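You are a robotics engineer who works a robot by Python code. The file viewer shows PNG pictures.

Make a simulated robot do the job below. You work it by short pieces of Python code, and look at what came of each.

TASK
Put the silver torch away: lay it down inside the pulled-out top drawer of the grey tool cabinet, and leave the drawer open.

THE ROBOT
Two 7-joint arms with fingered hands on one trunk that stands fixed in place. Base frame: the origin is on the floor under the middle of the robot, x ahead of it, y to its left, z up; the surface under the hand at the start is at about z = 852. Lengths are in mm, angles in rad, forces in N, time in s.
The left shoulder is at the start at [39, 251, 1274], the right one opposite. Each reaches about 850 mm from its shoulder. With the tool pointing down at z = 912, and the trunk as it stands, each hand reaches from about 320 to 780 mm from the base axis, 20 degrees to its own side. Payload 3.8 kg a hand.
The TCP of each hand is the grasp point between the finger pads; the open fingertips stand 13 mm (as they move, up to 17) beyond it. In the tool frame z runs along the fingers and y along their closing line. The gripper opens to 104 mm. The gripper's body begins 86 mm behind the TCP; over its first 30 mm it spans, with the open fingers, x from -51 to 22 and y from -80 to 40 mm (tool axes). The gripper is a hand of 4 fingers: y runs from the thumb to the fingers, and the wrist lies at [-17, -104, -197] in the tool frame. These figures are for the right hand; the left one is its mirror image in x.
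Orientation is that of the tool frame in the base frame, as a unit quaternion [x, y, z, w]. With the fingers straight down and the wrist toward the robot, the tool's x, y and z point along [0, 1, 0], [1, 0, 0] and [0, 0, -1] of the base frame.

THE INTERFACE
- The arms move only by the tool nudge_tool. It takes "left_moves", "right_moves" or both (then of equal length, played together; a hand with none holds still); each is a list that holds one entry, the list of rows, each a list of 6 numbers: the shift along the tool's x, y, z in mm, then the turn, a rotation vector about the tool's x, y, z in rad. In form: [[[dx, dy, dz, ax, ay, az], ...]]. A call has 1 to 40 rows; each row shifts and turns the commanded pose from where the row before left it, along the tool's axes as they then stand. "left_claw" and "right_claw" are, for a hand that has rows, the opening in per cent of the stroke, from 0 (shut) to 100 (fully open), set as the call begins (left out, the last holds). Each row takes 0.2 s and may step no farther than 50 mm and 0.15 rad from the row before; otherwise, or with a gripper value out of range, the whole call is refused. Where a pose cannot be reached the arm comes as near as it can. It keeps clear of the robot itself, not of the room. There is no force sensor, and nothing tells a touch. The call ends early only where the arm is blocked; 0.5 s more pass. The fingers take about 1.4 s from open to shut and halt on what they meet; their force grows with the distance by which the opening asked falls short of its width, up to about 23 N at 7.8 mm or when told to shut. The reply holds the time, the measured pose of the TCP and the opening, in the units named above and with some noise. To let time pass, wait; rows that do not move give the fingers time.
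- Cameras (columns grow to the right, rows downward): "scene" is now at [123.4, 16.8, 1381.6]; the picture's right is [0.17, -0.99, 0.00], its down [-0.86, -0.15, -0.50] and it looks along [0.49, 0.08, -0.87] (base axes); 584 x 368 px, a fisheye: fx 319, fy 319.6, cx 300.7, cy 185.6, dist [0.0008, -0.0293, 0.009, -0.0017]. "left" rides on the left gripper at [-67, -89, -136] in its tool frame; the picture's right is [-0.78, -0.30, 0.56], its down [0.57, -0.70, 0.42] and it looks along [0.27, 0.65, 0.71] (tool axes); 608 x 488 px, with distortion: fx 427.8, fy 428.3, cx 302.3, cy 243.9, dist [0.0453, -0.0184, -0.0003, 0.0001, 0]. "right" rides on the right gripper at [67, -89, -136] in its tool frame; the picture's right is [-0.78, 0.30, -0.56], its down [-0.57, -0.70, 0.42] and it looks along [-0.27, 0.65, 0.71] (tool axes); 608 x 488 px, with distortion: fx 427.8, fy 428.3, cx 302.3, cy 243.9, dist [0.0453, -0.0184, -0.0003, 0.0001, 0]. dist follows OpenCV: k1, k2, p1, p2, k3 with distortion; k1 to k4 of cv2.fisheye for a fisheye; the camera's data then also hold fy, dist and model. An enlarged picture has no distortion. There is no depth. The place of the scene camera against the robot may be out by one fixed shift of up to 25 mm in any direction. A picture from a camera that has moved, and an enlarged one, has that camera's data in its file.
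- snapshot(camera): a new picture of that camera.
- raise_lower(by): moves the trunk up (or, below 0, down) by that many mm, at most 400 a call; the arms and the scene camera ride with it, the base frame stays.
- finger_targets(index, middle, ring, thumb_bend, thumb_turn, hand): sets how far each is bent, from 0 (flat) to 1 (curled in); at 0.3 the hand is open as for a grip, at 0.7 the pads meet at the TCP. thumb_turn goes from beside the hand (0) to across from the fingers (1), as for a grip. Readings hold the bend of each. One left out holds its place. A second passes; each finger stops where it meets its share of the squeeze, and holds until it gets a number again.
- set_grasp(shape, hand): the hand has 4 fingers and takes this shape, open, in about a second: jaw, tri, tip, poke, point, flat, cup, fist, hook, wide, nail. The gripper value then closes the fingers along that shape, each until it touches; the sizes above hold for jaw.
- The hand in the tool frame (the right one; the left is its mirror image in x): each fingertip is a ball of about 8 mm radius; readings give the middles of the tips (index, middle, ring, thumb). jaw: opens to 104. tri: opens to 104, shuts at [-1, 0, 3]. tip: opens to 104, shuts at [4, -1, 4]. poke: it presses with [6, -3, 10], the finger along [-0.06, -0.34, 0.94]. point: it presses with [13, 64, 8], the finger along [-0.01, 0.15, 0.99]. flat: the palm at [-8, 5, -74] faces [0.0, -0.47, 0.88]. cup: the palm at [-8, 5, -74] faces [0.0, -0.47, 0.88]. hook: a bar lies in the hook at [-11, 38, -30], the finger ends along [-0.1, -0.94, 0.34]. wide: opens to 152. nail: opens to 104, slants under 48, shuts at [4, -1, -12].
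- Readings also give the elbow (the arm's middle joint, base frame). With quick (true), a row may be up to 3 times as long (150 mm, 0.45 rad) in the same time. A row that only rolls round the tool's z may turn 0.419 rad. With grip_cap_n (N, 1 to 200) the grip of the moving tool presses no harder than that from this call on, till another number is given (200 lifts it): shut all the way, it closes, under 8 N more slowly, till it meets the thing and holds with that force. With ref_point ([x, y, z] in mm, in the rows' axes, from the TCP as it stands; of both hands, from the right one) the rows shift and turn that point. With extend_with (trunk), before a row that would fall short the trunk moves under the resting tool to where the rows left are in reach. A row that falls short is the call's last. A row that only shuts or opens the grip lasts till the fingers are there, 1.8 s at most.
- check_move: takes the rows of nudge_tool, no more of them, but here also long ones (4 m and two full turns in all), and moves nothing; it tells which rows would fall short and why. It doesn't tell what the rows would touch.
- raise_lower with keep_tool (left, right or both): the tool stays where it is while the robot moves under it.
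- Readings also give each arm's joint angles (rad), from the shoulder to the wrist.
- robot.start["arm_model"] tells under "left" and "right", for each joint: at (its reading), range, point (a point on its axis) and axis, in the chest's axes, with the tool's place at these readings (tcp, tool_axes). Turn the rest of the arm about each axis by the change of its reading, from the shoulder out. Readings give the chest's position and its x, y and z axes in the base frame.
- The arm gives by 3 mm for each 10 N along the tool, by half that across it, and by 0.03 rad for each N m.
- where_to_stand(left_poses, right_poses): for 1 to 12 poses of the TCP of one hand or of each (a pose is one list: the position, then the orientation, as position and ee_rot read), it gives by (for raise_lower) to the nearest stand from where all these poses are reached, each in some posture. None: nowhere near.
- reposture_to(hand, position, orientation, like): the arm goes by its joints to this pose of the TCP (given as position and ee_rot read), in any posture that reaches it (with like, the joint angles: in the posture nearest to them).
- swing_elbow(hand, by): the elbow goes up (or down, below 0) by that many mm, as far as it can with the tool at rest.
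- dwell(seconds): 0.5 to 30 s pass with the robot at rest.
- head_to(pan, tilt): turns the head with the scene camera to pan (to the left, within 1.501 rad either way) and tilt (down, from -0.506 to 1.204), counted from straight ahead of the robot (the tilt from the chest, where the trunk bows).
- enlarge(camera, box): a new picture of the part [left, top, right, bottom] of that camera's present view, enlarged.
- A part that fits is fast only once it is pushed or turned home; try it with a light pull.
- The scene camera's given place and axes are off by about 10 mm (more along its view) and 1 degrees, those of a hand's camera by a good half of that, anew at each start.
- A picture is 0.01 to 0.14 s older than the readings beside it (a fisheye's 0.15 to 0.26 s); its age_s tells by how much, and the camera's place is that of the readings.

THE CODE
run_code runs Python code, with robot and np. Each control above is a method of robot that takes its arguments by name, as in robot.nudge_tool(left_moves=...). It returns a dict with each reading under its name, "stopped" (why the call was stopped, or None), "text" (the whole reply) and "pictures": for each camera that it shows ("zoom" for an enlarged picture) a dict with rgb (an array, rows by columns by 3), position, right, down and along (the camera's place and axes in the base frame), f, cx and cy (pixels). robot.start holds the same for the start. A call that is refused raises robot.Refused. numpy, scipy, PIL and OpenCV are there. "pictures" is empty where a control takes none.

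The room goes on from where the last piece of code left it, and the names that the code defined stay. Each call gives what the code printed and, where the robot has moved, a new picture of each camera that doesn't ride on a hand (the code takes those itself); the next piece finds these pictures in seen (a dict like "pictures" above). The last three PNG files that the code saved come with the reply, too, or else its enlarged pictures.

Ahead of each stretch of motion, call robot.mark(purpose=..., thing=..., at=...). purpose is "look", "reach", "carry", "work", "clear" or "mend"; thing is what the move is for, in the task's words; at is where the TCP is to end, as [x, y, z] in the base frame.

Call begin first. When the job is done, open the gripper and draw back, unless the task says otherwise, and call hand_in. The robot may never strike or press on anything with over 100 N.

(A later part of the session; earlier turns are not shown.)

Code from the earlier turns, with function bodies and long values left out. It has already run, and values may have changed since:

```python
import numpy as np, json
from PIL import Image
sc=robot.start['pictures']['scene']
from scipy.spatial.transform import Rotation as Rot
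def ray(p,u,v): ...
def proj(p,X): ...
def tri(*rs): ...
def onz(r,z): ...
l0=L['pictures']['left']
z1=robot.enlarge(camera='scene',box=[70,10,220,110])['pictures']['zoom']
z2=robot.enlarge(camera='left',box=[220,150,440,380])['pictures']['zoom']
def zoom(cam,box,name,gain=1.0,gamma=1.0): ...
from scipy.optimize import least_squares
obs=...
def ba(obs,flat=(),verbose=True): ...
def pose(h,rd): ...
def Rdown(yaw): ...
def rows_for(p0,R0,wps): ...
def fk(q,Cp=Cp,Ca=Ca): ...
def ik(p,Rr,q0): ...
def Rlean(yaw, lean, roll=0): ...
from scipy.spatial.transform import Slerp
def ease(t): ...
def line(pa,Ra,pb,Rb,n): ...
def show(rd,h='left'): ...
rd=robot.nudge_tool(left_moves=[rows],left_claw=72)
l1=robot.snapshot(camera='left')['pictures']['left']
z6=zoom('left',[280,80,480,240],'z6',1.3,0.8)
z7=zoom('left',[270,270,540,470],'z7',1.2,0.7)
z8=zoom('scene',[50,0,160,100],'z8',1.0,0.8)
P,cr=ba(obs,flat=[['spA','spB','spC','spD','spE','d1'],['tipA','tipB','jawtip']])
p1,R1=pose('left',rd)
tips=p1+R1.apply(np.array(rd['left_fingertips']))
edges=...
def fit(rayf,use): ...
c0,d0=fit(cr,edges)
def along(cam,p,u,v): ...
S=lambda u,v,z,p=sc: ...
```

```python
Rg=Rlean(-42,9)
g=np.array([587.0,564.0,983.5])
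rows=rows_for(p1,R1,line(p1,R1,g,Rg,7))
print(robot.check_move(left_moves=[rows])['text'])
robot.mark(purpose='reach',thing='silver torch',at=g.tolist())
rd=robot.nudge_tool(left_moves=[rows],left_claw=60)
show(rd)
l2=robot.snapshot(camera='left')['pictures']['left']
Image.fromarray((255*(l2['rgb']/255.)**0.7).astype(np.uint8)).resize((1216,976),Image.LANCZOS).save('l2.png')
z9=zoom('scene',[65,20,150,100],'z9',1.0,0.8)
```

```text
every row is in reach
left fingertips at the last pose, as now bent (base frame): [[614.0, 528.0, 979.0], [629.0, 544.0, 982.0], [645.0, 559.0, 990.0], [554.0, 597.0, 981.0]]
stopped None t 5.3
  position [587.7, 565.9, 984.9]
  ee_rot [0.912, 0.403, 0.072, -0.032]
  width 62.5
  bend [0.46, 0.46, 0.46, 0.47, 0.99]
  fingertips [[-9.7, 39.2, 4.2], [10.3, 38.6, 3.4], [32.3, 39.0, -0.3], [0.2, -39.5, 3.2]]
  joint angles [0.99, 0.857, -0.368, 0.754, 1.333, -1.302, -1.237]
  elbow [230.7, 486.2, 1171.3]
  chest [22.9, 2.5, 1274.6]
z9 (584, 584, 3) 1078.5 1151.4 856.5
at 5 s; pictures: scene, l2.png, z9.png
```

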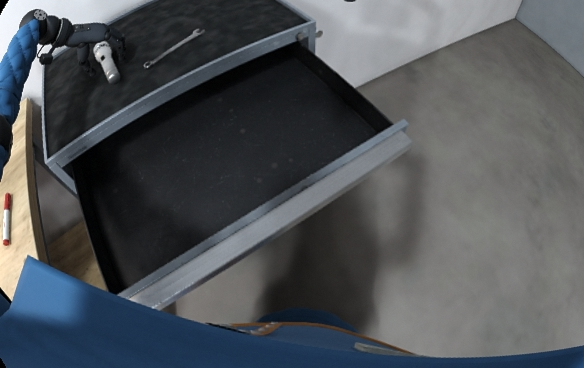

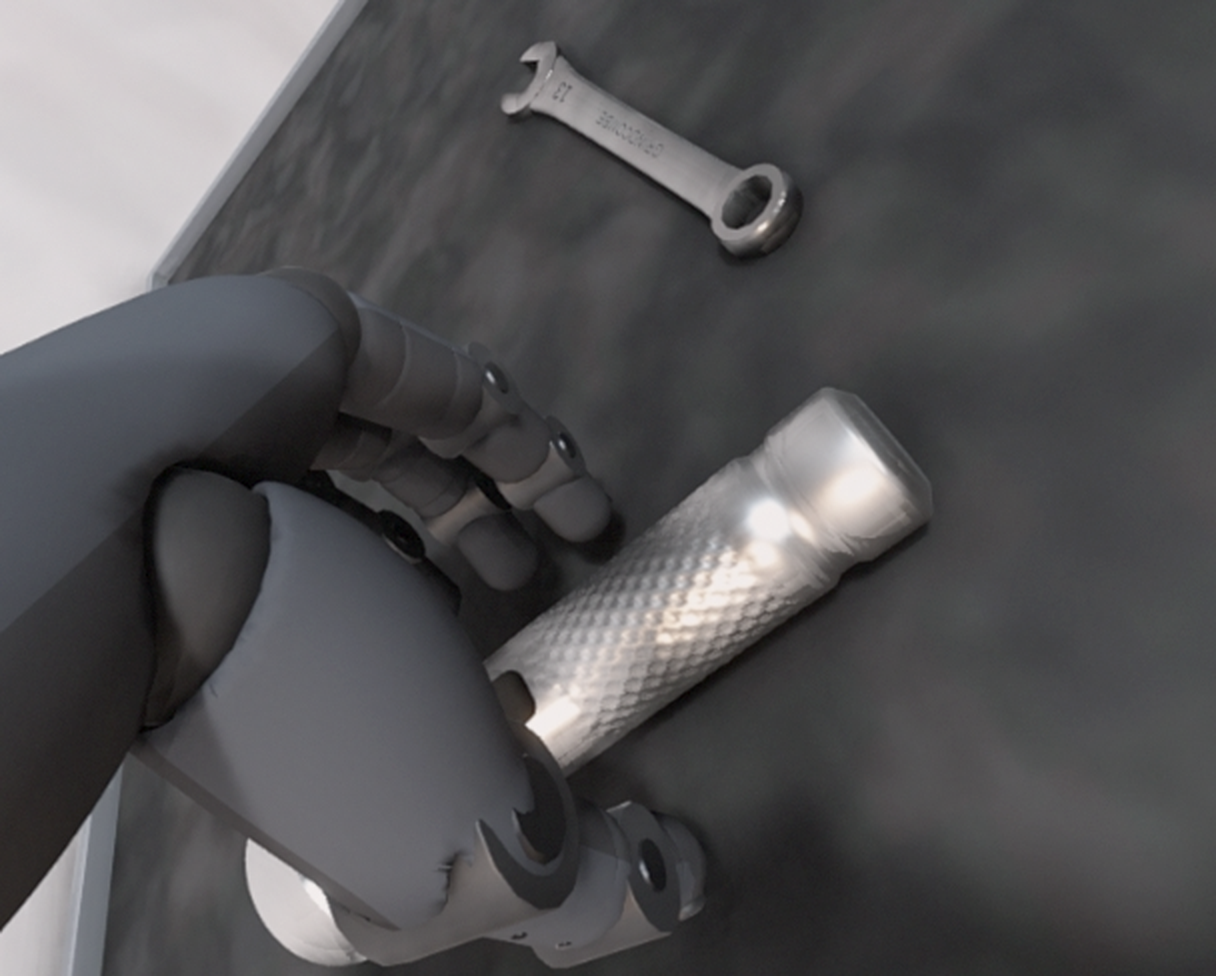

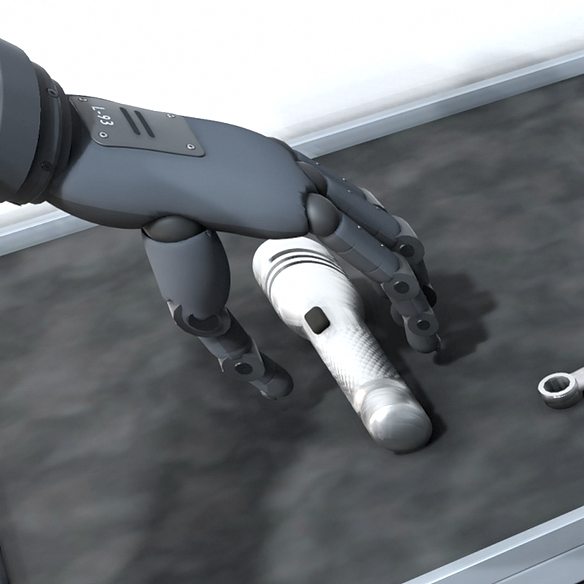

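```python
obs['ring'].append(('l',l2,748/2-.25,204/2-.25))
obs['n13'].append(('l',l2,562/2-.25,92/2-.25))
obs['txt'].append(('l',l2,630/2-.25,135/2-.25))
P,cr=ba(obs,flat=[['spA','spB','spC','spD','spE','d1'],['tipA','tipB','jawtip']])
e2=('l',l2,[(u/2,v/2) for u,v in [(520,633),(700,487),(600,754),(800,611)]])
fit(lambda c,p,u,v:ray(p,u,v),edges[:2]+[e2])
c0,d0=fit(cr,edges+[e2])
p2,R2=pose('left',rd)
tips=p2+R2.apply(np.array(rd['left_fingertips']))
n0=np.cross(d0,[0,0,1]); n0/=np.linalg.norm(n0); u0=np.cross(n0,d0)
print(((tips-c0)@np.stack([d0,n0,u0],1)).round(1))
```

```text
cost 10.733926079334736
l [ 0.4 -0.1  0.9] [ 0.15  0.56 -0.26]
r [-1.3  3.8 -5.8] [-0.31 -0.56 -0.49]
s [-5.2  0.2  9.5] [-0.52 -0.02  0.16]
ring [599.9 450.  965.4] [1.8 1.9 3.8]
switch [599.8 581.  990.6] [2.5 2.2 4.3]
FR [789.9 102.3 968.8] [5.1 2.8 5.8]
spA [609.7 297.3 849.2] [2.2 2.  4.7]
spB [579.9 259.4 849.2] [2.1 2.  4.7]
spC [525.9 216.4 849.3] [2.2 2.1 4.7]
spD [451.1 130.5 849.3] [2.3 2.5 4.7]
spE [468.7 101.3 849.2] [2.5 2.6 4.7]
spW [708.8  75.8 877.9] [5.2 2.7 6.4]
d1 [640.6 228.2 849.3] [2.7 2.2 4.7]
dfr [ 550.1 -105.5  925.1] [5.3 4.6 7.9]
jawtip [734.4 361.8 963.8] [2.1 1.9 4. ]
n13 [702.  388.6 963.1] [1.7 1.9 3.9]
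txt [657.6 415.7 963.7] [1.7 1.9 3.9]
tipA [737.5 365.5 963.5] [1.7 2.  4. ]
tipB [741.  379.3 963.7] [1.7 2.  4. ]
[573.9 551.  980.9] 47.2 0.048 r 14.5 [ 0.9  0.9  0.8 -0.6 -1.  -0.4 -1.3 -0.4  0.3  0.3 -0.5 -0.5  0.8  0.6
  0.3]
[576.5 548.6 973.4] 48.0 0.056 r 14.8 [ 0.2 -0.3  0.3  0.3  0.4  0.3 -0.3 -0.2 -1.  -0.1  0.2 -0.9 -0.3 -0.3
  0.5  0.4  0.3  0.4  0.5]
[[ 11.4  35.9   5.2]
 [ 31.2  35.4   8. ]
 [ 52.8  36.   13.9]
 [ 21.7 -42.7   7.2]]
at 5 s; pictures: none, as the robot has not moved
```

```python
z10=zoom('left',[200,190,340,320],'z10',1.6,0.6)
z11=zoom('scene',[80,48,136,88],'z11',1.2,0.6)
from PIL import ImageDraw
for z,n in ((z10,'z10'),(z11,'z11')):
    im=Image.open(n+'.png'); d=ImageDraw.Draw(im)
    for t,(u,v) in zip(tips,proj(z,tips)):
        r=8*z['f']/((t-z['position'])@z['along']); d.ellipse([u-r,v-r,u+r,v+r],outline='red'); print(n,round(u),round(v),round(r))
    im.resize((im.width*2,im.height*2),Image.LANCZOS).save(n+'.png')
```

```text
z10 (486, 608, 3) 1605.1 424.8 201.6
z11 (584, 584, 3) 1795.6 1645.1 1117.3
z10 388 217 65
z10 262 309 64
z10 114 391 63
z10 539 880 87
z11 434 279 23
z11 406 242 23
z11 375 193 23
z11 188 349 24
at 5 s; pictures: z10.png, z11.png
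```

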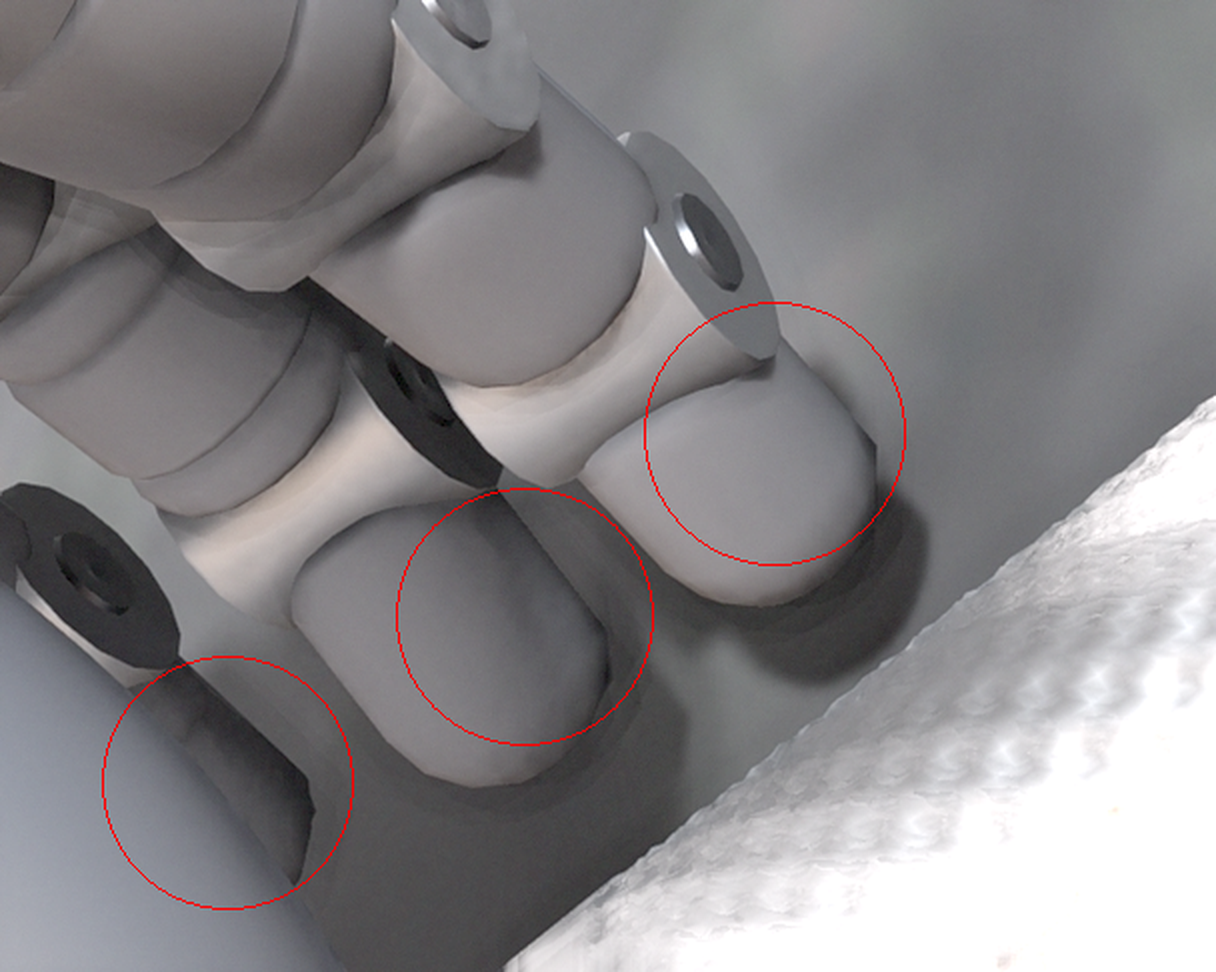

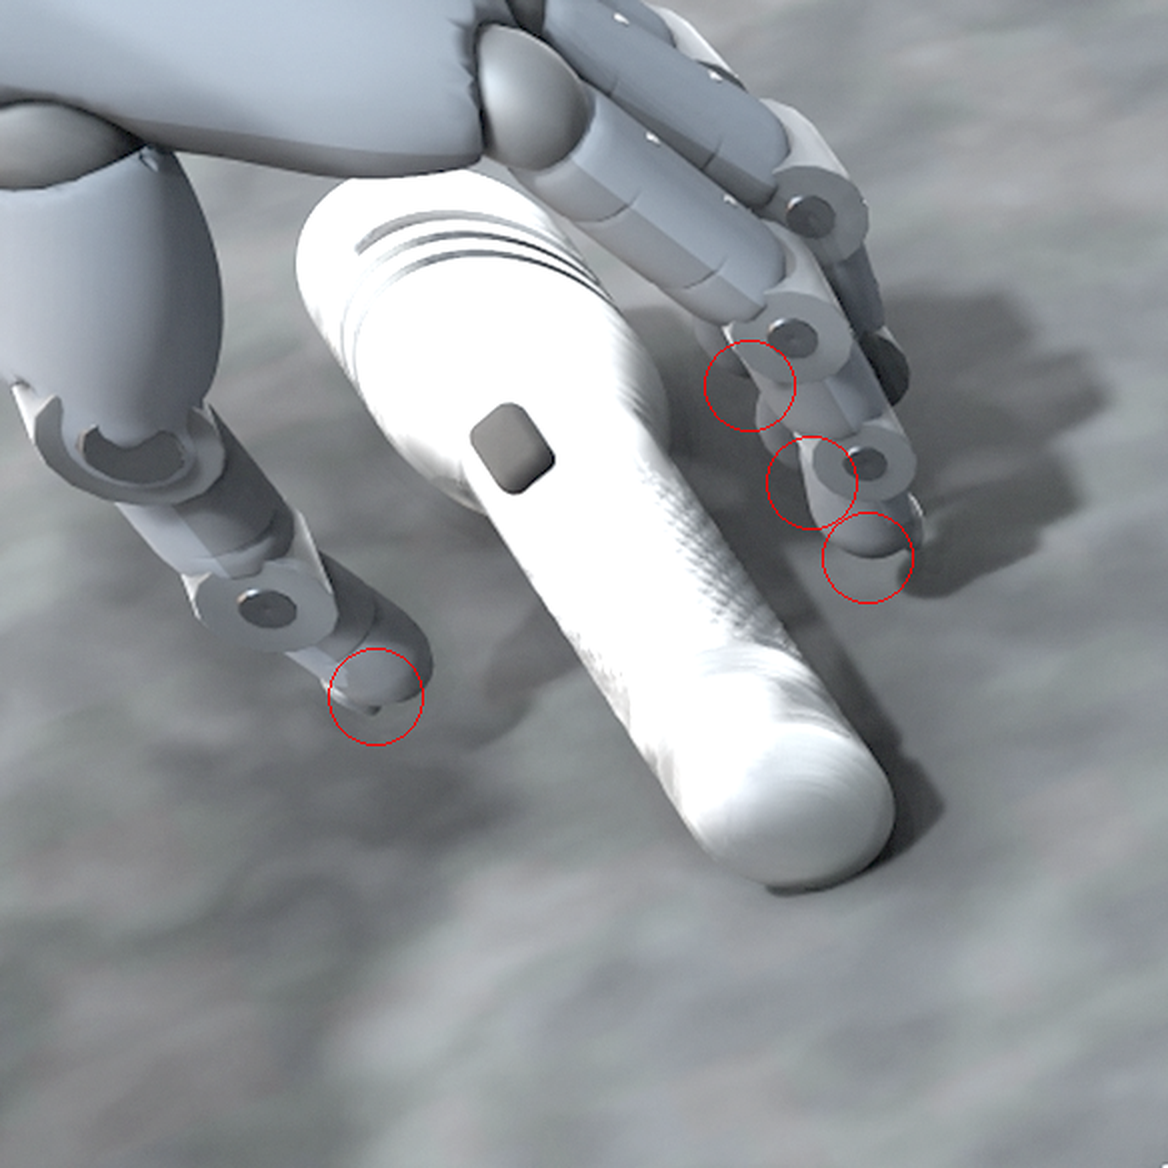

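```python
tips1=p1+R1.apply(np.array([[-10.1,45.0,3.0],[11.7,45.4,4.7],[34.1,45.8,-0.9],[-0.6,-45.9,3.2]]))
known=[('l',z10,376,240,tips[0],1.2),('l',z10,244,333,tips[1],1.2),
       ('s',z11,435,255,tips[0],1.5),('s',z11,191,329,tips[3],1.5),
       ('s',z8,392,283,tips1[0],1.5),('s',z8,251,323,tips1[3],1.5)]
def ba2(obs,known,flat,cyl,sp=0.5,sw=0.002):
    names=list(obs); cams=['l','r','s']
    key=lambda c,p:(c,)+tuple(np.round(np.array(p['position'])/8)) if c!='l' else (c,int(np.argmin([np.linalg.norm(p['position']-q['position']) for q in (l0,l1,l2)])))
    X0=np.array([P[n] for n in names])
    def cray(x,c,p,u,v,od=None):
        i=cams.index(c); t=x[6*i:6*i+3].copy(); w=x[6*i+3:6*i+6].copy()
        if c=='l':
            j=key(c,p)[1]; t+=x[18+6*j:21+6*j]; w+=x[21+6*j:24+6*j]
        o,d=ray(p,u,v)
        B=np.stack([p['right'],p['down'],p['along']],1)
        return o+B@t, B@Rot.from_rotvec(w).apply(B.T@d)
    def axis(y):
        c=np.array([575+y[0]*0.75,550-y[0]*0.66,y[1]]); d=np.array([np.cos(y[2]),np.sin(y[2]),y[3]]); return c,d/np.linalg.norm(d)
    def res(x):
        r=[]
        for i,c in enumerate(cams):
            st,sw_=(14,0.013) if c=='s' else (3.5,0.008)
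            r+=list(x[6*i:6*i+3]/st)+list(x[6*i+3:6*i+6]/sw_)
        for j in range(3): r+=list(x[18+6*j:21+6*j]/sp)+list(x[21+6*j:24+6*j]/sw)
        Q=x[41:].reshape(-1,3)
        for n,X in zip(names,Q):
            for c,p,u,v in obs[n]:
                o,d=cray(x,c,p,u,v); e=(X-o)/np.linalg.norm(X-o); r+=list(np.cross(e,d)*p['f']/1.0)
        for c,p,u,v,X,s in known:
            o,d=cray(x,c,p,u,v); r+=list(np.cross(X-o,d)/s)
        for g_ in flat:
            zs=np.array([Q[names.index(n),2] for n in g_]); r+=list((zs-zs.mean())/0.7)
        c_,d_=axis(x[36:41])
        for cam,p,pts in cyl:
            for u,v in pts:
                o,e=cray(x,cam,p,u,v); n=np.cross(d_,e); n/=np.linalg.norm(n); r.append((abs((o-c_)@n)-x[40])/0.6)
        return np.array(r)
    s=least_squares(res,np.r_[np.zeros(36),0,980,0.84,0.04,14.3,X0.ravel()],loss='soft_l1',x_scale='jac',max_nfev=30)
    Q=dict(zip(names,s.x[41:].reshape(-1,3))); sd=np.sqrt(np.diag(np.linalg.inv(s.jac.T@s.jac)))
    print('cost',s.cost)
    for i,c in enumerate(cams): print(c,s.x[6*i:6*i+3].round(1),np.degrees(s.x[6*i+3:6*i+6]).round(2))
    for n in ('ring','n13','txt','switch','spB','spD','FR','dfr'): print(n,Q[n].round(1))
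    print('axis',s.x[36:41].round(3),sd[36:41].round(2))
    return Q,(lambda c,p,u,v:cray(s.x,c,p,u,v)),axis(s.x[36:41])
Q,cr,(c0,d0)=ba2(obs,known,[['spA','spB','spC','spD','spE','d1'],['tipA','tipB','jawtip']],edges+[e2])
n0=np.cross(d0,[0,0,1]); n0/=np.linalg.norm(n0); u0=np.cross(n0,d0)
print(((tips-c0)@np.stack([d0,n0,u0],1)).round(1))
```

```text
cost 13.828564546332979
l [ 0.9 -2.5  0.9] [-0.17  0.35 -0.31]
r [-1.   2.4 -6.1] [-0.22 -0.77 -0.53]
s [-4.7 -1.3  9.7] [-0.51 -0.3   0.1 ]
ring [598.1 450.8 969. ]
n13 [699.8 390.5 965.8]
txt [655.5 417.2 966.7]
switch [595.9 579.4 996.2]
spB [579.  261.7 852.1]
spD [450.8 132.7 852.1]
FR [790.4 105.5 969.1]
dfr [ 550.4 -102.5  926.6]
axis [1.50000e-01 9.79449e+02 8.47000e-01 7.80000e-02 1.44660e+01] [0.81 1.57 0.01 0.03 0.21]
[[ 10.8  37.9  -1.1]
 [ 30.6  37.6   1.3]
 [ 52.3  38.3   6.8]
 [ 21.7 -40.6   0.7]]
at 5 s; pictures: none, as the robot has not moved
```

```python
g2=p2+np.array([0,0,-3.5])+n0*1.0
rows=rows_for(p2,R2,[(p2+(g2-p2)*0.6,R2),(g2,R2)]+[(g2,R2)]*4)
robot.mark(purpose='reach',thing='silver torch',at=g2.round(1).tolist())
rd=robot.nudge_tool(left_moves=[rows],left_claw=0)
show(rd)
l3=robot.snapshot(camera='left')['pictures']['left']
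Image.fromarray((255*(l3['rgb']/255.)**0.8).astype(np.uint8)).resize((1216,976),Image.LANCZOS).save('l3.png')
z12=zoom('scene',[75,35,140,92],'z12',1.0,0.9)
```

```text
stopped None t 6.9
  position [589.4, 565.6, 982.0]
  ee_rot [0.912, 0.403, 0.072, -0.031]
  width 22.4
  bend [0.62, 0.61, 0.63, 0.58, 1.0]
  fingertips [[-8.7, 17.1, 4.9], [10.8, 17.9, 6.0], [30.7, 17.6, 0.4], [0.4, -25.0, 3.0]]
  joint angles [0.991, 0.853, -0.368, 0.747, 1.332, -1.297, -1.243]
  elbow [232.0, 487.8, 1167.0]
  chest [22.9, 2.4, 1274.6]
z12 (584, 584, 3) 1473.7 1426.5 1011.8
at 7 s; pictures: scene, l3.png, z12.png
```

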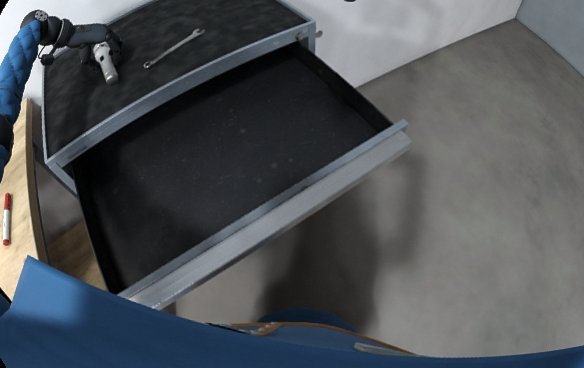

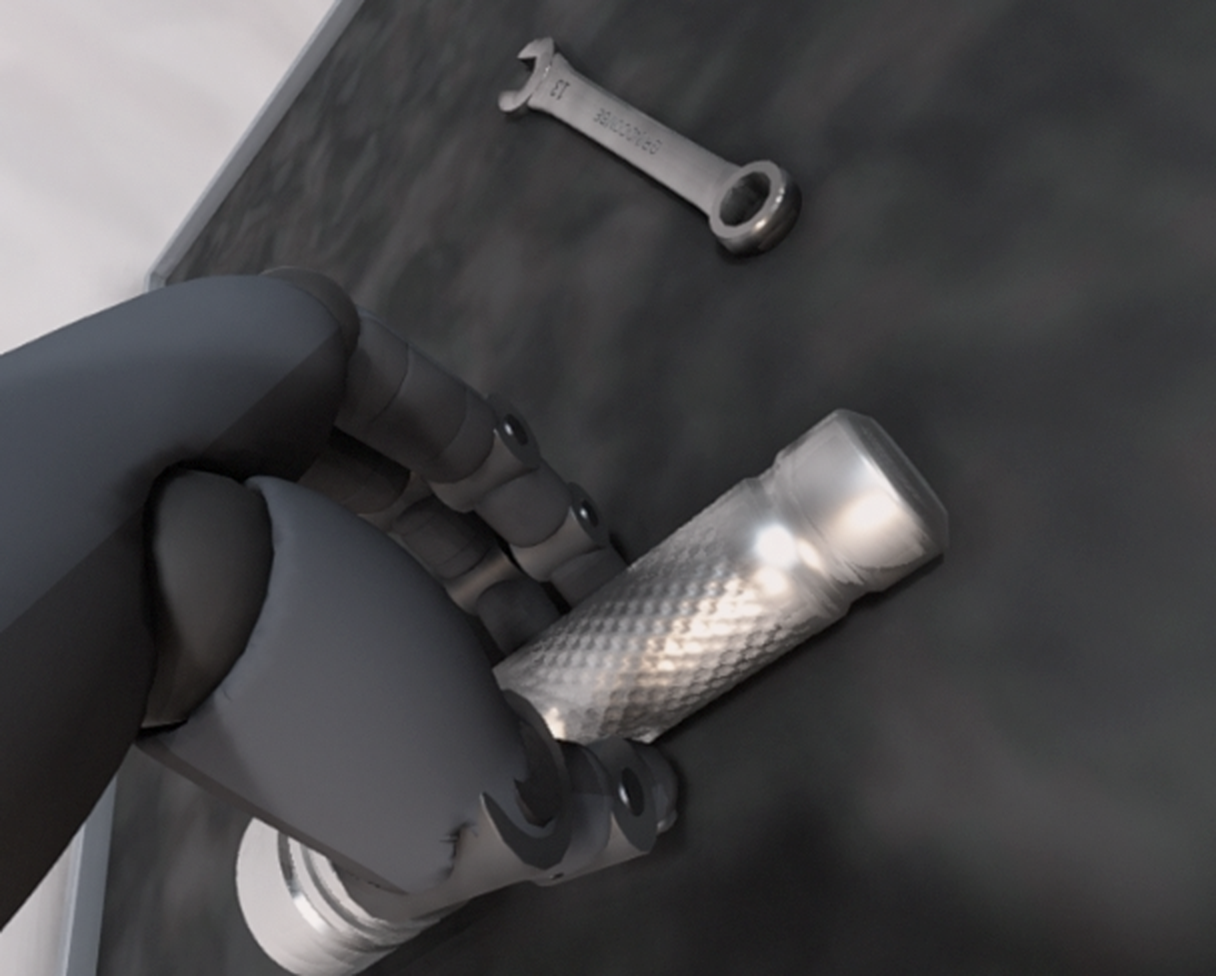

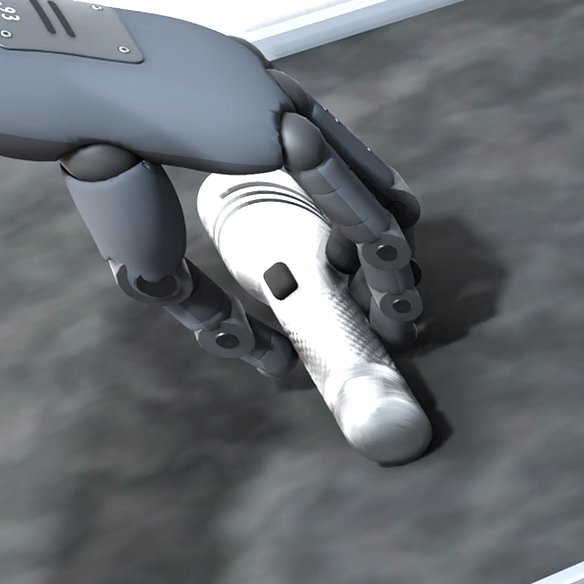

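```python
p3,R3=pose('left',rd)
m=np.array([0.712,0.703,0]); e=np.array([0.703,-0.712,0]); Z=np.array([0,0,1.])
def bez(pts,n,f=ease):
    from math import comb
    pts=np.array(pts,float); k=len(pts)-1
    ts=np.linspace(0,1,400); C=np.array([sum(comb(k,i)*t**i*(1-t)**(k-i)*pts[i] for i in range(k+1)) for t in ts])
    s=np.r_[0,np.cumsum(np.linalg.norm(np.diff(C,axis=0),axis=1))]; s/=s[-1]
    return [np.array([np.interp(f(i/n),s,C[:,j]) for j in range(3)]) for i in range(1,n+1)]
up=p3+Z*72-m*25
rows=rows_for(p3,R3,[(p,R3) for p in bez([p3,p3+Z*55,up],6)])
print(robot.check_move(left_moves=[rows])['text'])
place=m*462+e*70+Z*873
print(place)
robot.mark(purpose='carry',thing='silver torch',at=place.round().tolist())
rd=robot.nudge_tool(left_moves=[rows])
show(rd)
l4=robot.snapshot(camera='left')['pictures']['left']
Image.fromarray(np.hstack([l3['rgb'],l4['rgb']])).save('l4.png')
z13=zoom('scene',[55,10,140,92],'z13',1.0,0.9)
```

```text
every row is in reach
left fingertips at the last pose, as now bent (base frame): [[579.0, 530.0, 1047.0], [592.0, 543.0, 1050.0], [604.0, 558.0, 1057.0], [553.0, 564.0, 1050.0]]
[378.154 274.946 873.   ]
stopped None t 8.5
  position [571.2, 546.4, 1053.4]
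  ee_rot [0.912, 0.403, 0.071, -0.032]
  width 20.0
  bend [0.64, 0.63, 0.65, 0.6, 1.0]
  fingertips [[-9.1, 15.5, 4.4], [11.0, 16.9, 3.4], [30.1, 15.1, -0.2], [-1.6, -22.3, 3.1]]
  joint angles [0.948, 0.956, -0.332, 1.051, 1.349, -1.41, -1.012]
  elbow [206.3, 509.7, 1174.4]
  chest [22.9, 2.7, 1274.6]
z13 (584, 584, 3) 971.9 1139.6 859.7
at 8 s; pictures: scene, l4.png, z13.png
```

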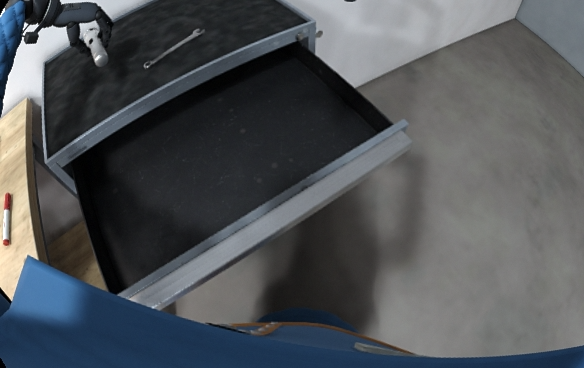

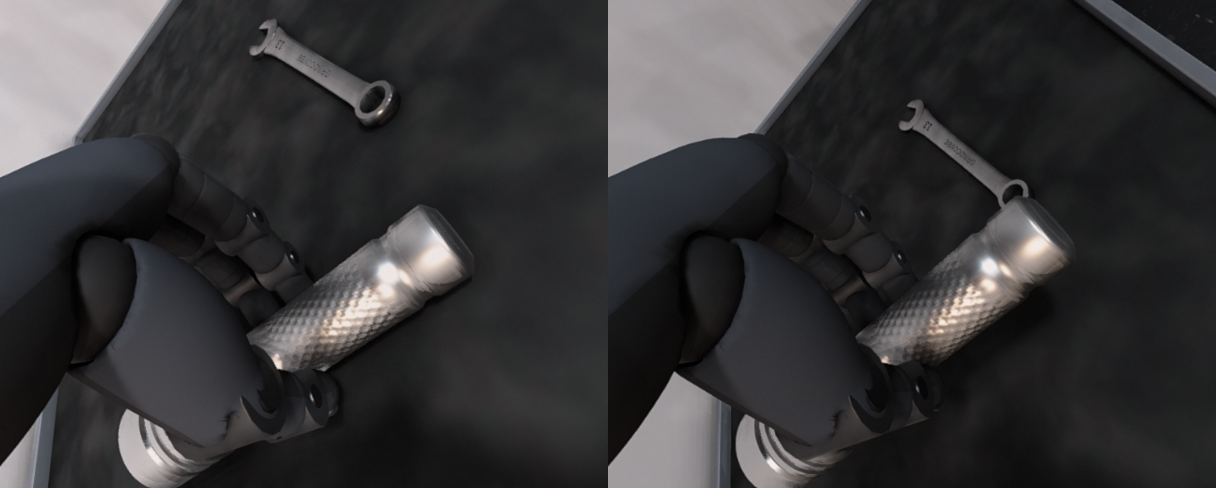

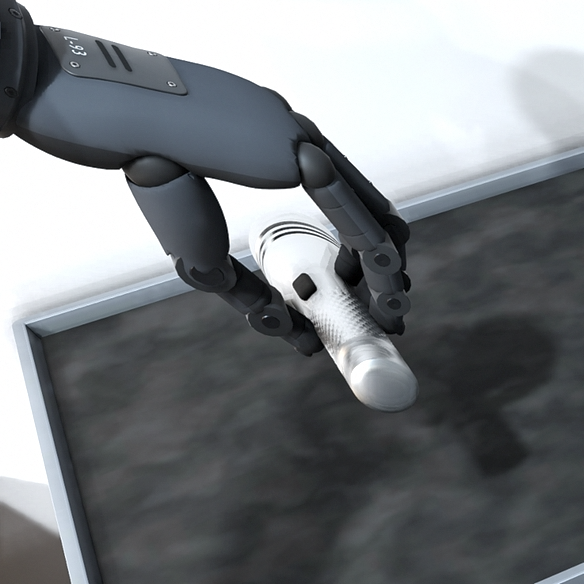

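```python
z14=zoom('left',[230,180,490,400],'z14',1.5,0.6)
z15=zoom('scene',[72,22,120,72],'z15',1.0,1.0)
Image.open('z15.png').resize((1168,1168),Image.LANCZOS).save('z15.png')
Image.open('z14.png').resize((1216,972),Image.LANCZOS).save('z14.png')
rd4=rd
```

```text
z14 (486, 608, 3) 951.7 177.2 141.6
z15 (584, 584, 3) 1726.8 1747.2 1280.5
at 8 s; pictures: z15.png, z14.png
```

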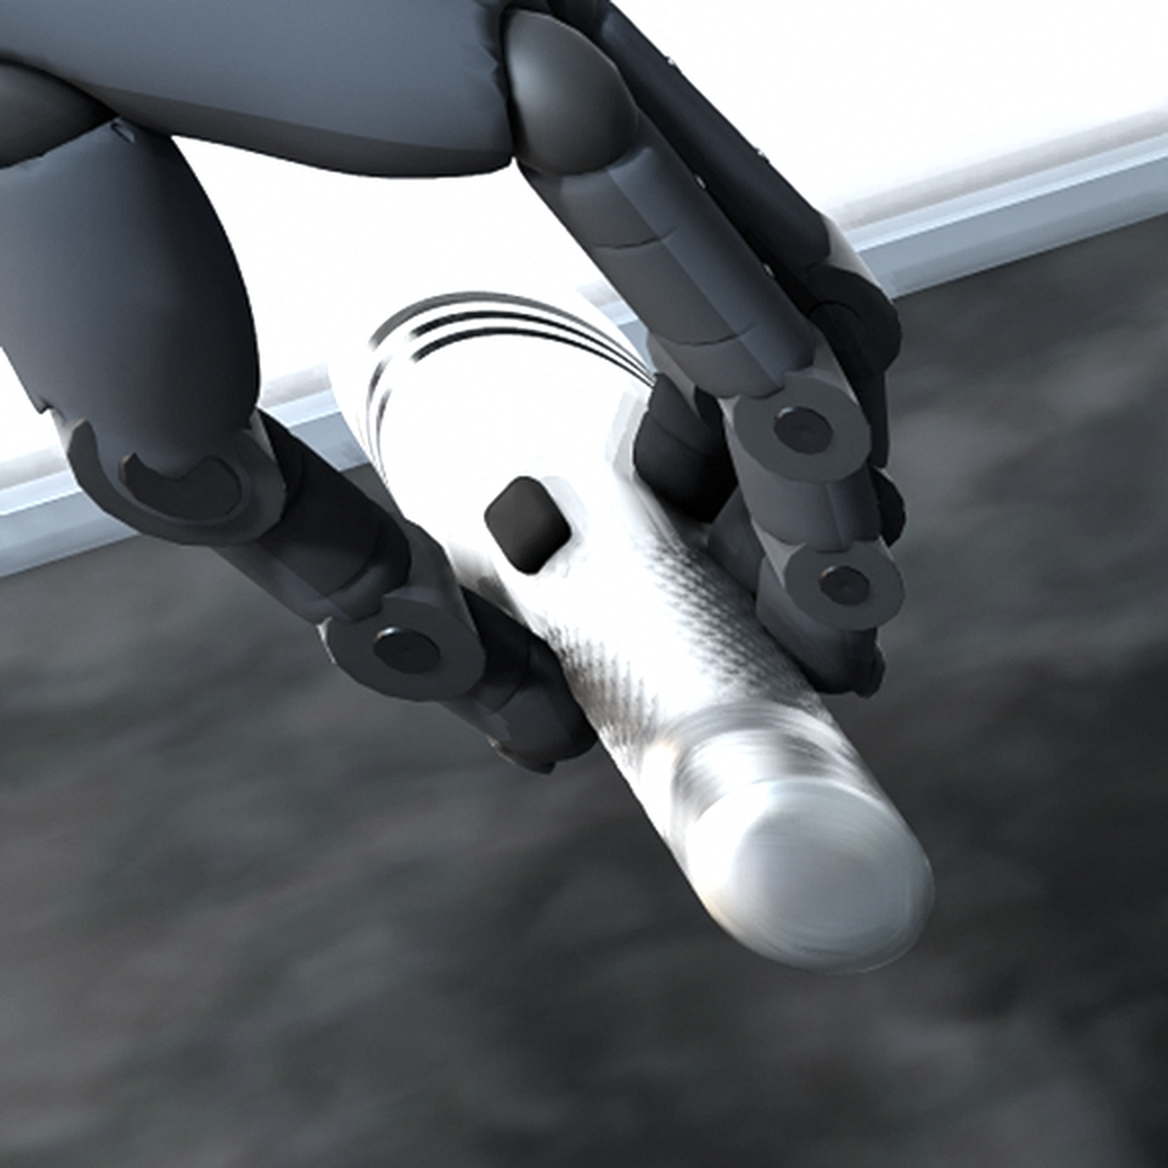

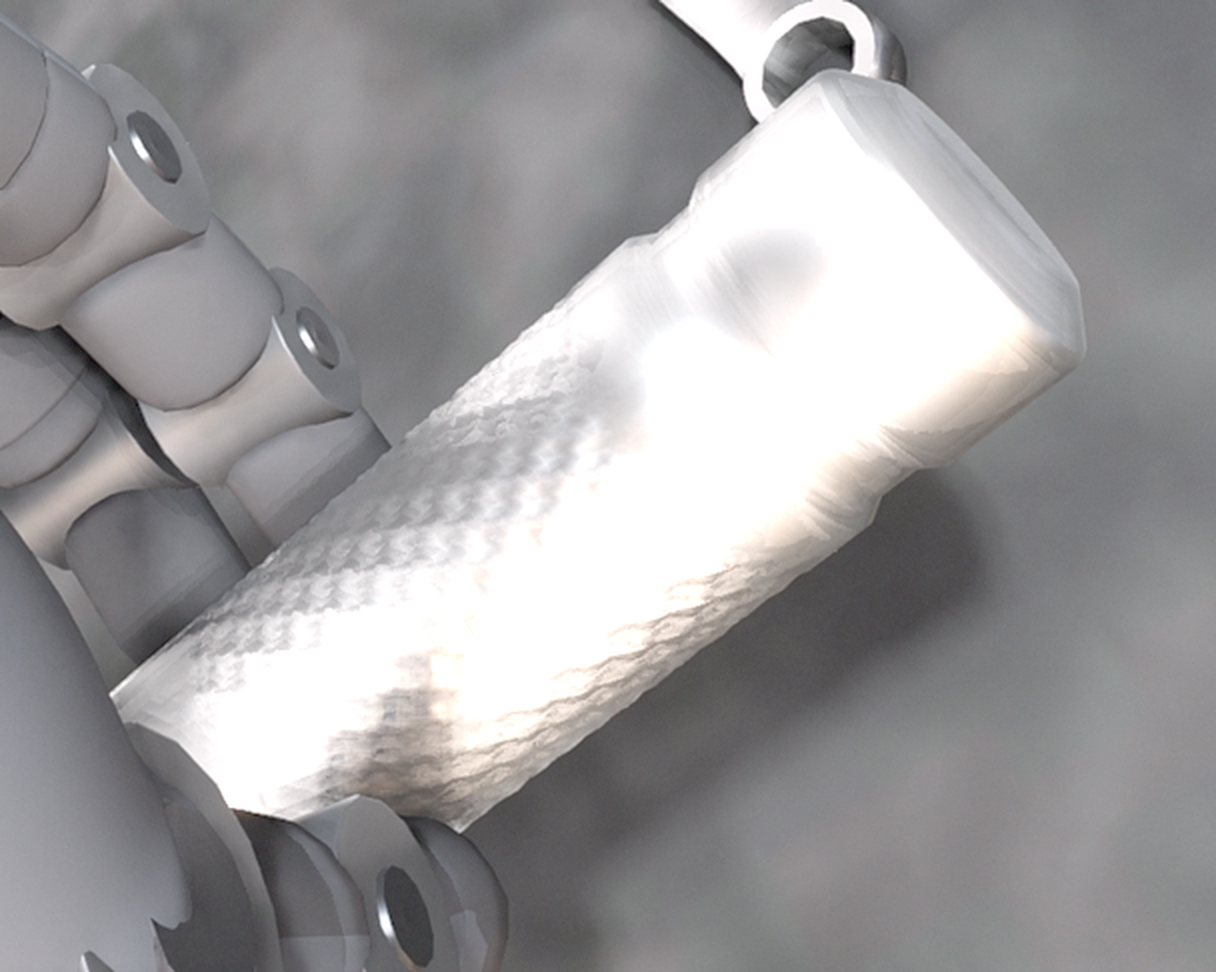

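```python
def fit2(use,c_,d_,r=14.45):
    n=np.cross(d_,Z); n/=np.linalg.norm(n)
    def ax(x):
        d=d_+n*x[2]+Z*x[3]; return c_+n*x[0]+Z*x[1], d/np.linalg.norm(d)
    def f(x):
        c,d=ax(x); out=[]
        for cam,p,pts in use:
            for u,v in pts:
                o,ee=cr(cam,p,u,v); nn=np.cross(d,ee); nn/=np.linalg.norm(nn); out.append((abs((o-c)@nn)-r)*(1 if cam=='l' else .5))
        return out
    s=least_squares(f,[0,0,0,0]); c,d=ax(s.x)
    print('offset from TCP (lateral, up)',s.x[:2].round(1),'heading',np.degrees(np.arctan2(d[1],d[0])).round(1),'slope deg',np.degrees(np.arcsin(d[2])).round(1),s.fun.round(1)); return c,d
h=lambda pts:[(u/2-.25,v/2-.25) for u,v in pts]
p4,R4=pose('left',rd4)
dh=np.array([np.cos(.838),np.sin(.838),0])
c4,d4=fit2([('l',z14,h([(120,684),(390,446),(600,264),(470,825),(650,688),(830,553)])),('s',z15,h([(560,672),(630,787),(770,634),(835,722)]))],p4,dh)
fit2([('l',z14,h([(120,684),(390,446),(600,264),(470,825),(650,688),(830,553)]))],p4,dh)
print('before lift')
fit2([('l',l3,h([(520,648),(630,563),(730,488),(665,732),(750,673),(830,621)])),('s',z12,[(293,345),(325,402),(375,327),(397,365)])],p3,dh)
print('before grasp'); fit2(edges+[e2],p3,dh)
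```

```text
offset from TCP (lateral, up) [-4.6 -2.2] heading 48.4 slope deg 0.3 [ 0.1  0.3  0.3  0.4  0.3  0.3 -0.2 -0.1  0.   0.3]
offset from TCP (lateral, up) [-6.3  0.3] heading 48.4 slope deg 0.2 [-0.   0.1 -0.   0.  -0.   0. ]
before lift
offset from TCP (lateral, up) [-2.1 -3.1] heading 45.8 slope deg 2.6 [0.2 0.4 0.2 0.7 0.2 0.2 0.3 0.2 0.6 0.5]
before grasp
offset from TCP (lateral, up) [-0.2 -1.1] heading 48.2 slope deg 3.8 [ 0.2 -0.   0.2  0.2  0.1  0.2 -0.4 -0.  -0.7  0.1  0.2 -0.4 -0.1 -0.1
  0.1  0.2  0.2  0.1]
at 8 s; pictures: none, as the robot has not moved
```

```python
Rp=Rlean(-45,12)
W=lambda a,b,z: m*a+e*b+Z*z
above=W(462,70,892)
n=15
pts=bez([p4,W(600,45,1065),W(455,70,1075),W(462,70,1040),above],n)
sl=Slerp([0,1],Rot.concatenate([R4,Rp]))
wps=[(p,sl(ease(min(1,(i+1)/(n-3))))) for i,p in enumerate(pts)]
for p,_ in wps: print((p@m).round(),(p@e).round(),p[2].round(),'head end m',(p@m+108).round(),'torch bottom',(p[2]-26).round())
rows=rows_for(p4,R4,wps); print(np.linalg.norm(np.array(rows)[:,:3],axis=1).round())
print(robot.check_move(left_moves=[rows])['text'])
q=np.array(rd4['left_joint angles'])
for p,Rr in wps[::3]+wps[-1:]:
    q,er=ik(p,Rr,q); print(q.round(2),round(er,1),fk(q)[2][[3,5]].round().tolist())
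```

```text
785.0 14.0 1054.0 head end m 893.0 torch bottom 1028.0
769.0 16.0 1055.0 head end m 877.0 torch bottom 1029.0
743.0 21.0 1056.0 head end m 851.0 torch bottom 1030.0
711.0 26.0 1058.0 head end m 819.0 torch bottom 1032.0
673.0 33.0 1060.0 head end m 781.0 torch bottom 1034.0
630.0 40.0 1061.0 head end m 738.0 torch bottom 1035.0
586.0 48.0 1061.0 head end m 694.0 torch bottom 1035.0
540.0 56.0 1057.0 head end m 648.0 torch bottom 1031.0
498.0 63.0 1043.0 head end m 606.0 torch bottom 1017.0
472.0 68.0 1011.0 head end m 580.0 torch bottom 985.0
464.0 70.0 973.0 head end m 572.0 torch bottom 947.0
463.0 70.0 940.0 head end m 571.0 torch bottom 914.0
463.0 70.0 914.0 head end m 571.0 torch bottom 888.0
463.0 70.0 898.0 head end m 571.0 torch bottom 872.0
463.0 70.0 892.0 head end m 571.0 torch bottom 866.0
[ 6. 17. 26. 33. 39. 43. 45. 46. 45. 42. 39. 33. 26. 17.  6.]
every row is in reach
left fingertips at the last pose, as now bent (base frame): [[385.0, 260.0, 884.0], [399.0, 272.0, 888.0], [411.0, 287.0, 896.0], [362.0, 292.0, 886.0]]
[ 0.94  0.95 -0.33  1.06  1.35 -1.41 -1.  ] 0.0 [[208.0, 509.0, 1173.0], [481.0, 601.0, 1251.0]]
[ 0.65  1.07 -0.23  1.51  1.4  -1.34 -0.72] 0.0 [[153.0, 531.0, 1159.0], [436.0, 540.0, 1255.0]]
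[ 0.32  1.14 -0.05  2.06  1.31 -1.29 -0.33] 0.0 [[103.0, 544.0, 1151.0], [361.0, 435.0, 1258.0]]
[ 0.12  1.03 -0.11  2.41  0.98 -1.3  -0.05] 0.0 [[80.0, 526.0, 1107.0], [293.0, 340.0, 1207.0]]
[-0.06  0.93 -0.22  2.3   0.74 -1.1  -0.14] 0.0 [[46.0, 505.0, 1073.0], [287.0, 331.0, 1110.0]]
[-0.08  0.9  -0.25  2.25  0.7  -1.05 -0.16] 0.0 [[40.0, 499.0, 1066.0], [287.0, 331.0, 1088.0]]
at 8 s; pictures: scene
```

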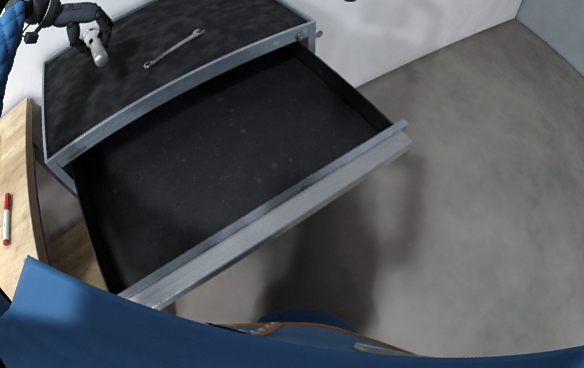

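```python
above=W(461,125,890)
n=16
pts=bez([p4,W(600,75,1062),W(455,125,1070),W(461,125,1040),above],n)
wps=[(p,sl(ease(min(1,(i+1)/(n-3))))) for i,p in enumerate(pts)]
rows=rows_for(p4,R4,wps); print(np.linalg.norm(np.array(rows)[:,:3],axis=1).round())
c=robot.check_move(left_moves=[rows])['text']; print(c)
assert 'every row is in reach' in c
robot.mark(purpose='carry',thing='silver torch',at=W(461,125,873).round().tolist())
rd=robot.nudge_tool(left_moves=[rows]); rd5=rd
show(rd); print(above)
l5=robot.snapshot(camera='left')['pictures']['left']
Image.fromarray((255*(l5['rgb']/255.)**0.6).astype(np.uint8)).resize((1216,976),Image.LANCZOS).save('l5.png')
z16=zoom('scene',[150,90,290,230],'z16',1.2,0.7)
```

```text
[ 5. 15. 23. 30. 36. 40. 43. 44. 44. 43. 40. 36. 30. 23. 15.  5.]
every row is in reach
left fingertips at the last pose, as now bent (base frame): [[423.0, 220.0, 882.0], [437.0, 232.0, 886.0], [449.0, 247.0, 894.0], [400.0, 252.0, 885.0]]
stopped None t 11.9
  position [417.8, 237.0, 887.6]
  ee_rot [0.918, 0.381, 0.099, -0.037]
  width 0.2
  bend [0.71, 0.71, 0.71, 0.73, 1.0]
  fingertips [[-7.0, 4.2, 4.2], [10.8, 3.8, 2.6], [29.7, 3.4, 0.1], [0.6, -2.7, 0.7]]
  joint angles [0.229, 0.901, -0.572, 2.168, 0.632, -1.044, 0.0]
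  elbow [99.1, 494.1, 1069.7]
  chest [22.1, 1.7, 1273.0]
[416.107 235.083 890.   ]
z16 (584, 584, 3) 1175.5 623.2 400.0
at 12 s; pictures: scene, l5.png, z16.png
```

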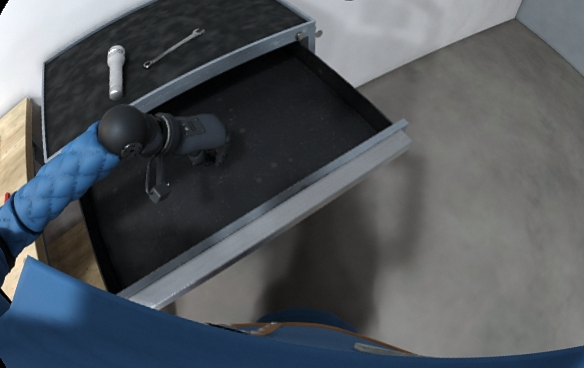

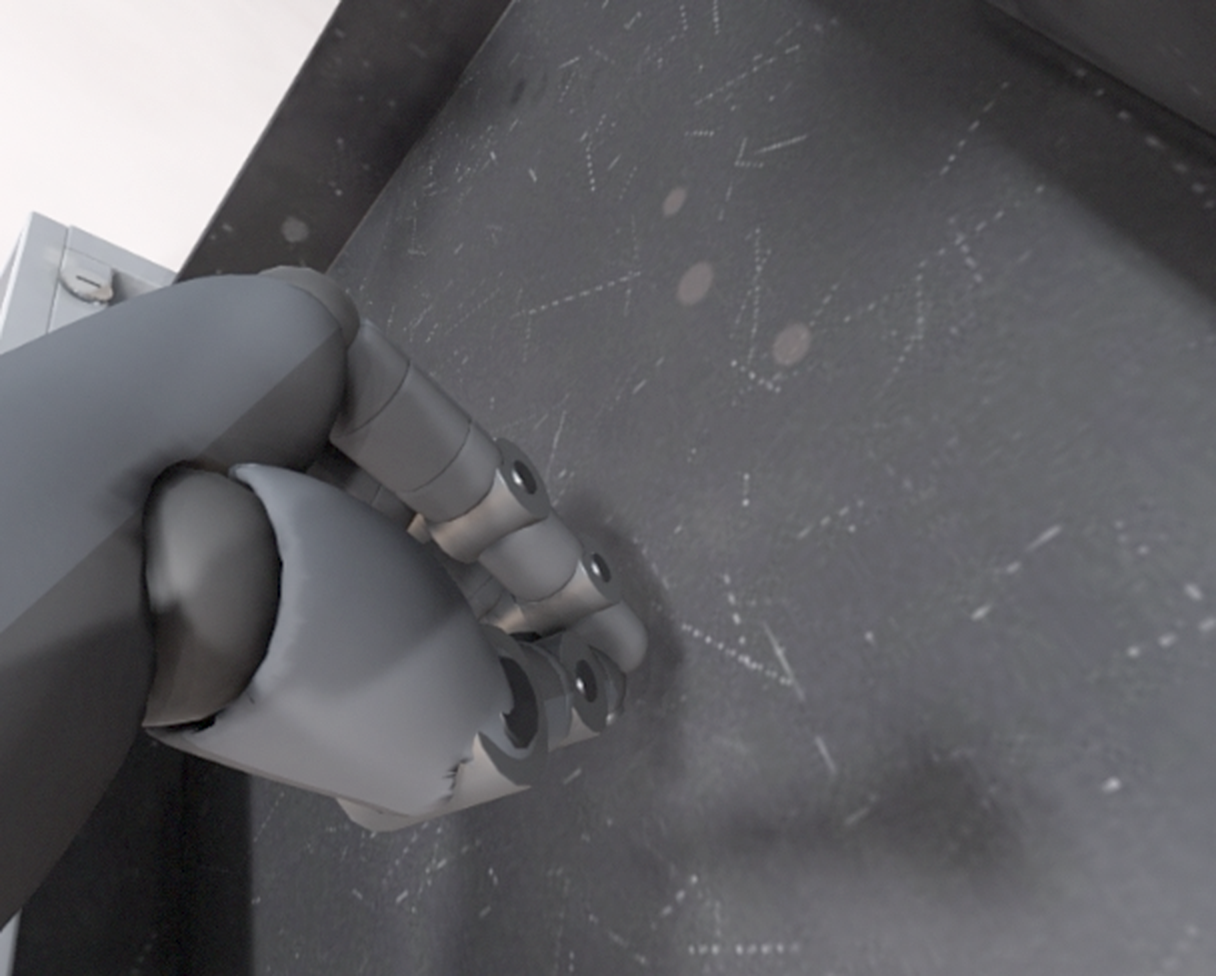

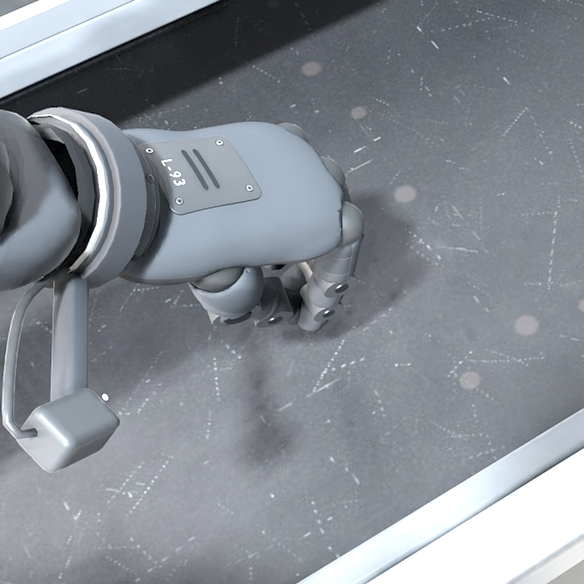

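```python
z17=zoom('scene',[85,35,150,105],'z17',1.0,1.0)
Image.open('z17.png').resize((1168,1168),Image.LANCZOS).save('z17.png')
z18=zoom('scene',[70,10,220,110],'z18',1.0,0.9)
```

```text
z17 (584, 584, 3) 1543.3 1393.3 993.3
z18 (584, 584, 3) 740.6 779.0 679.1
at 12 s; pictures: z17.png, z18.png
```

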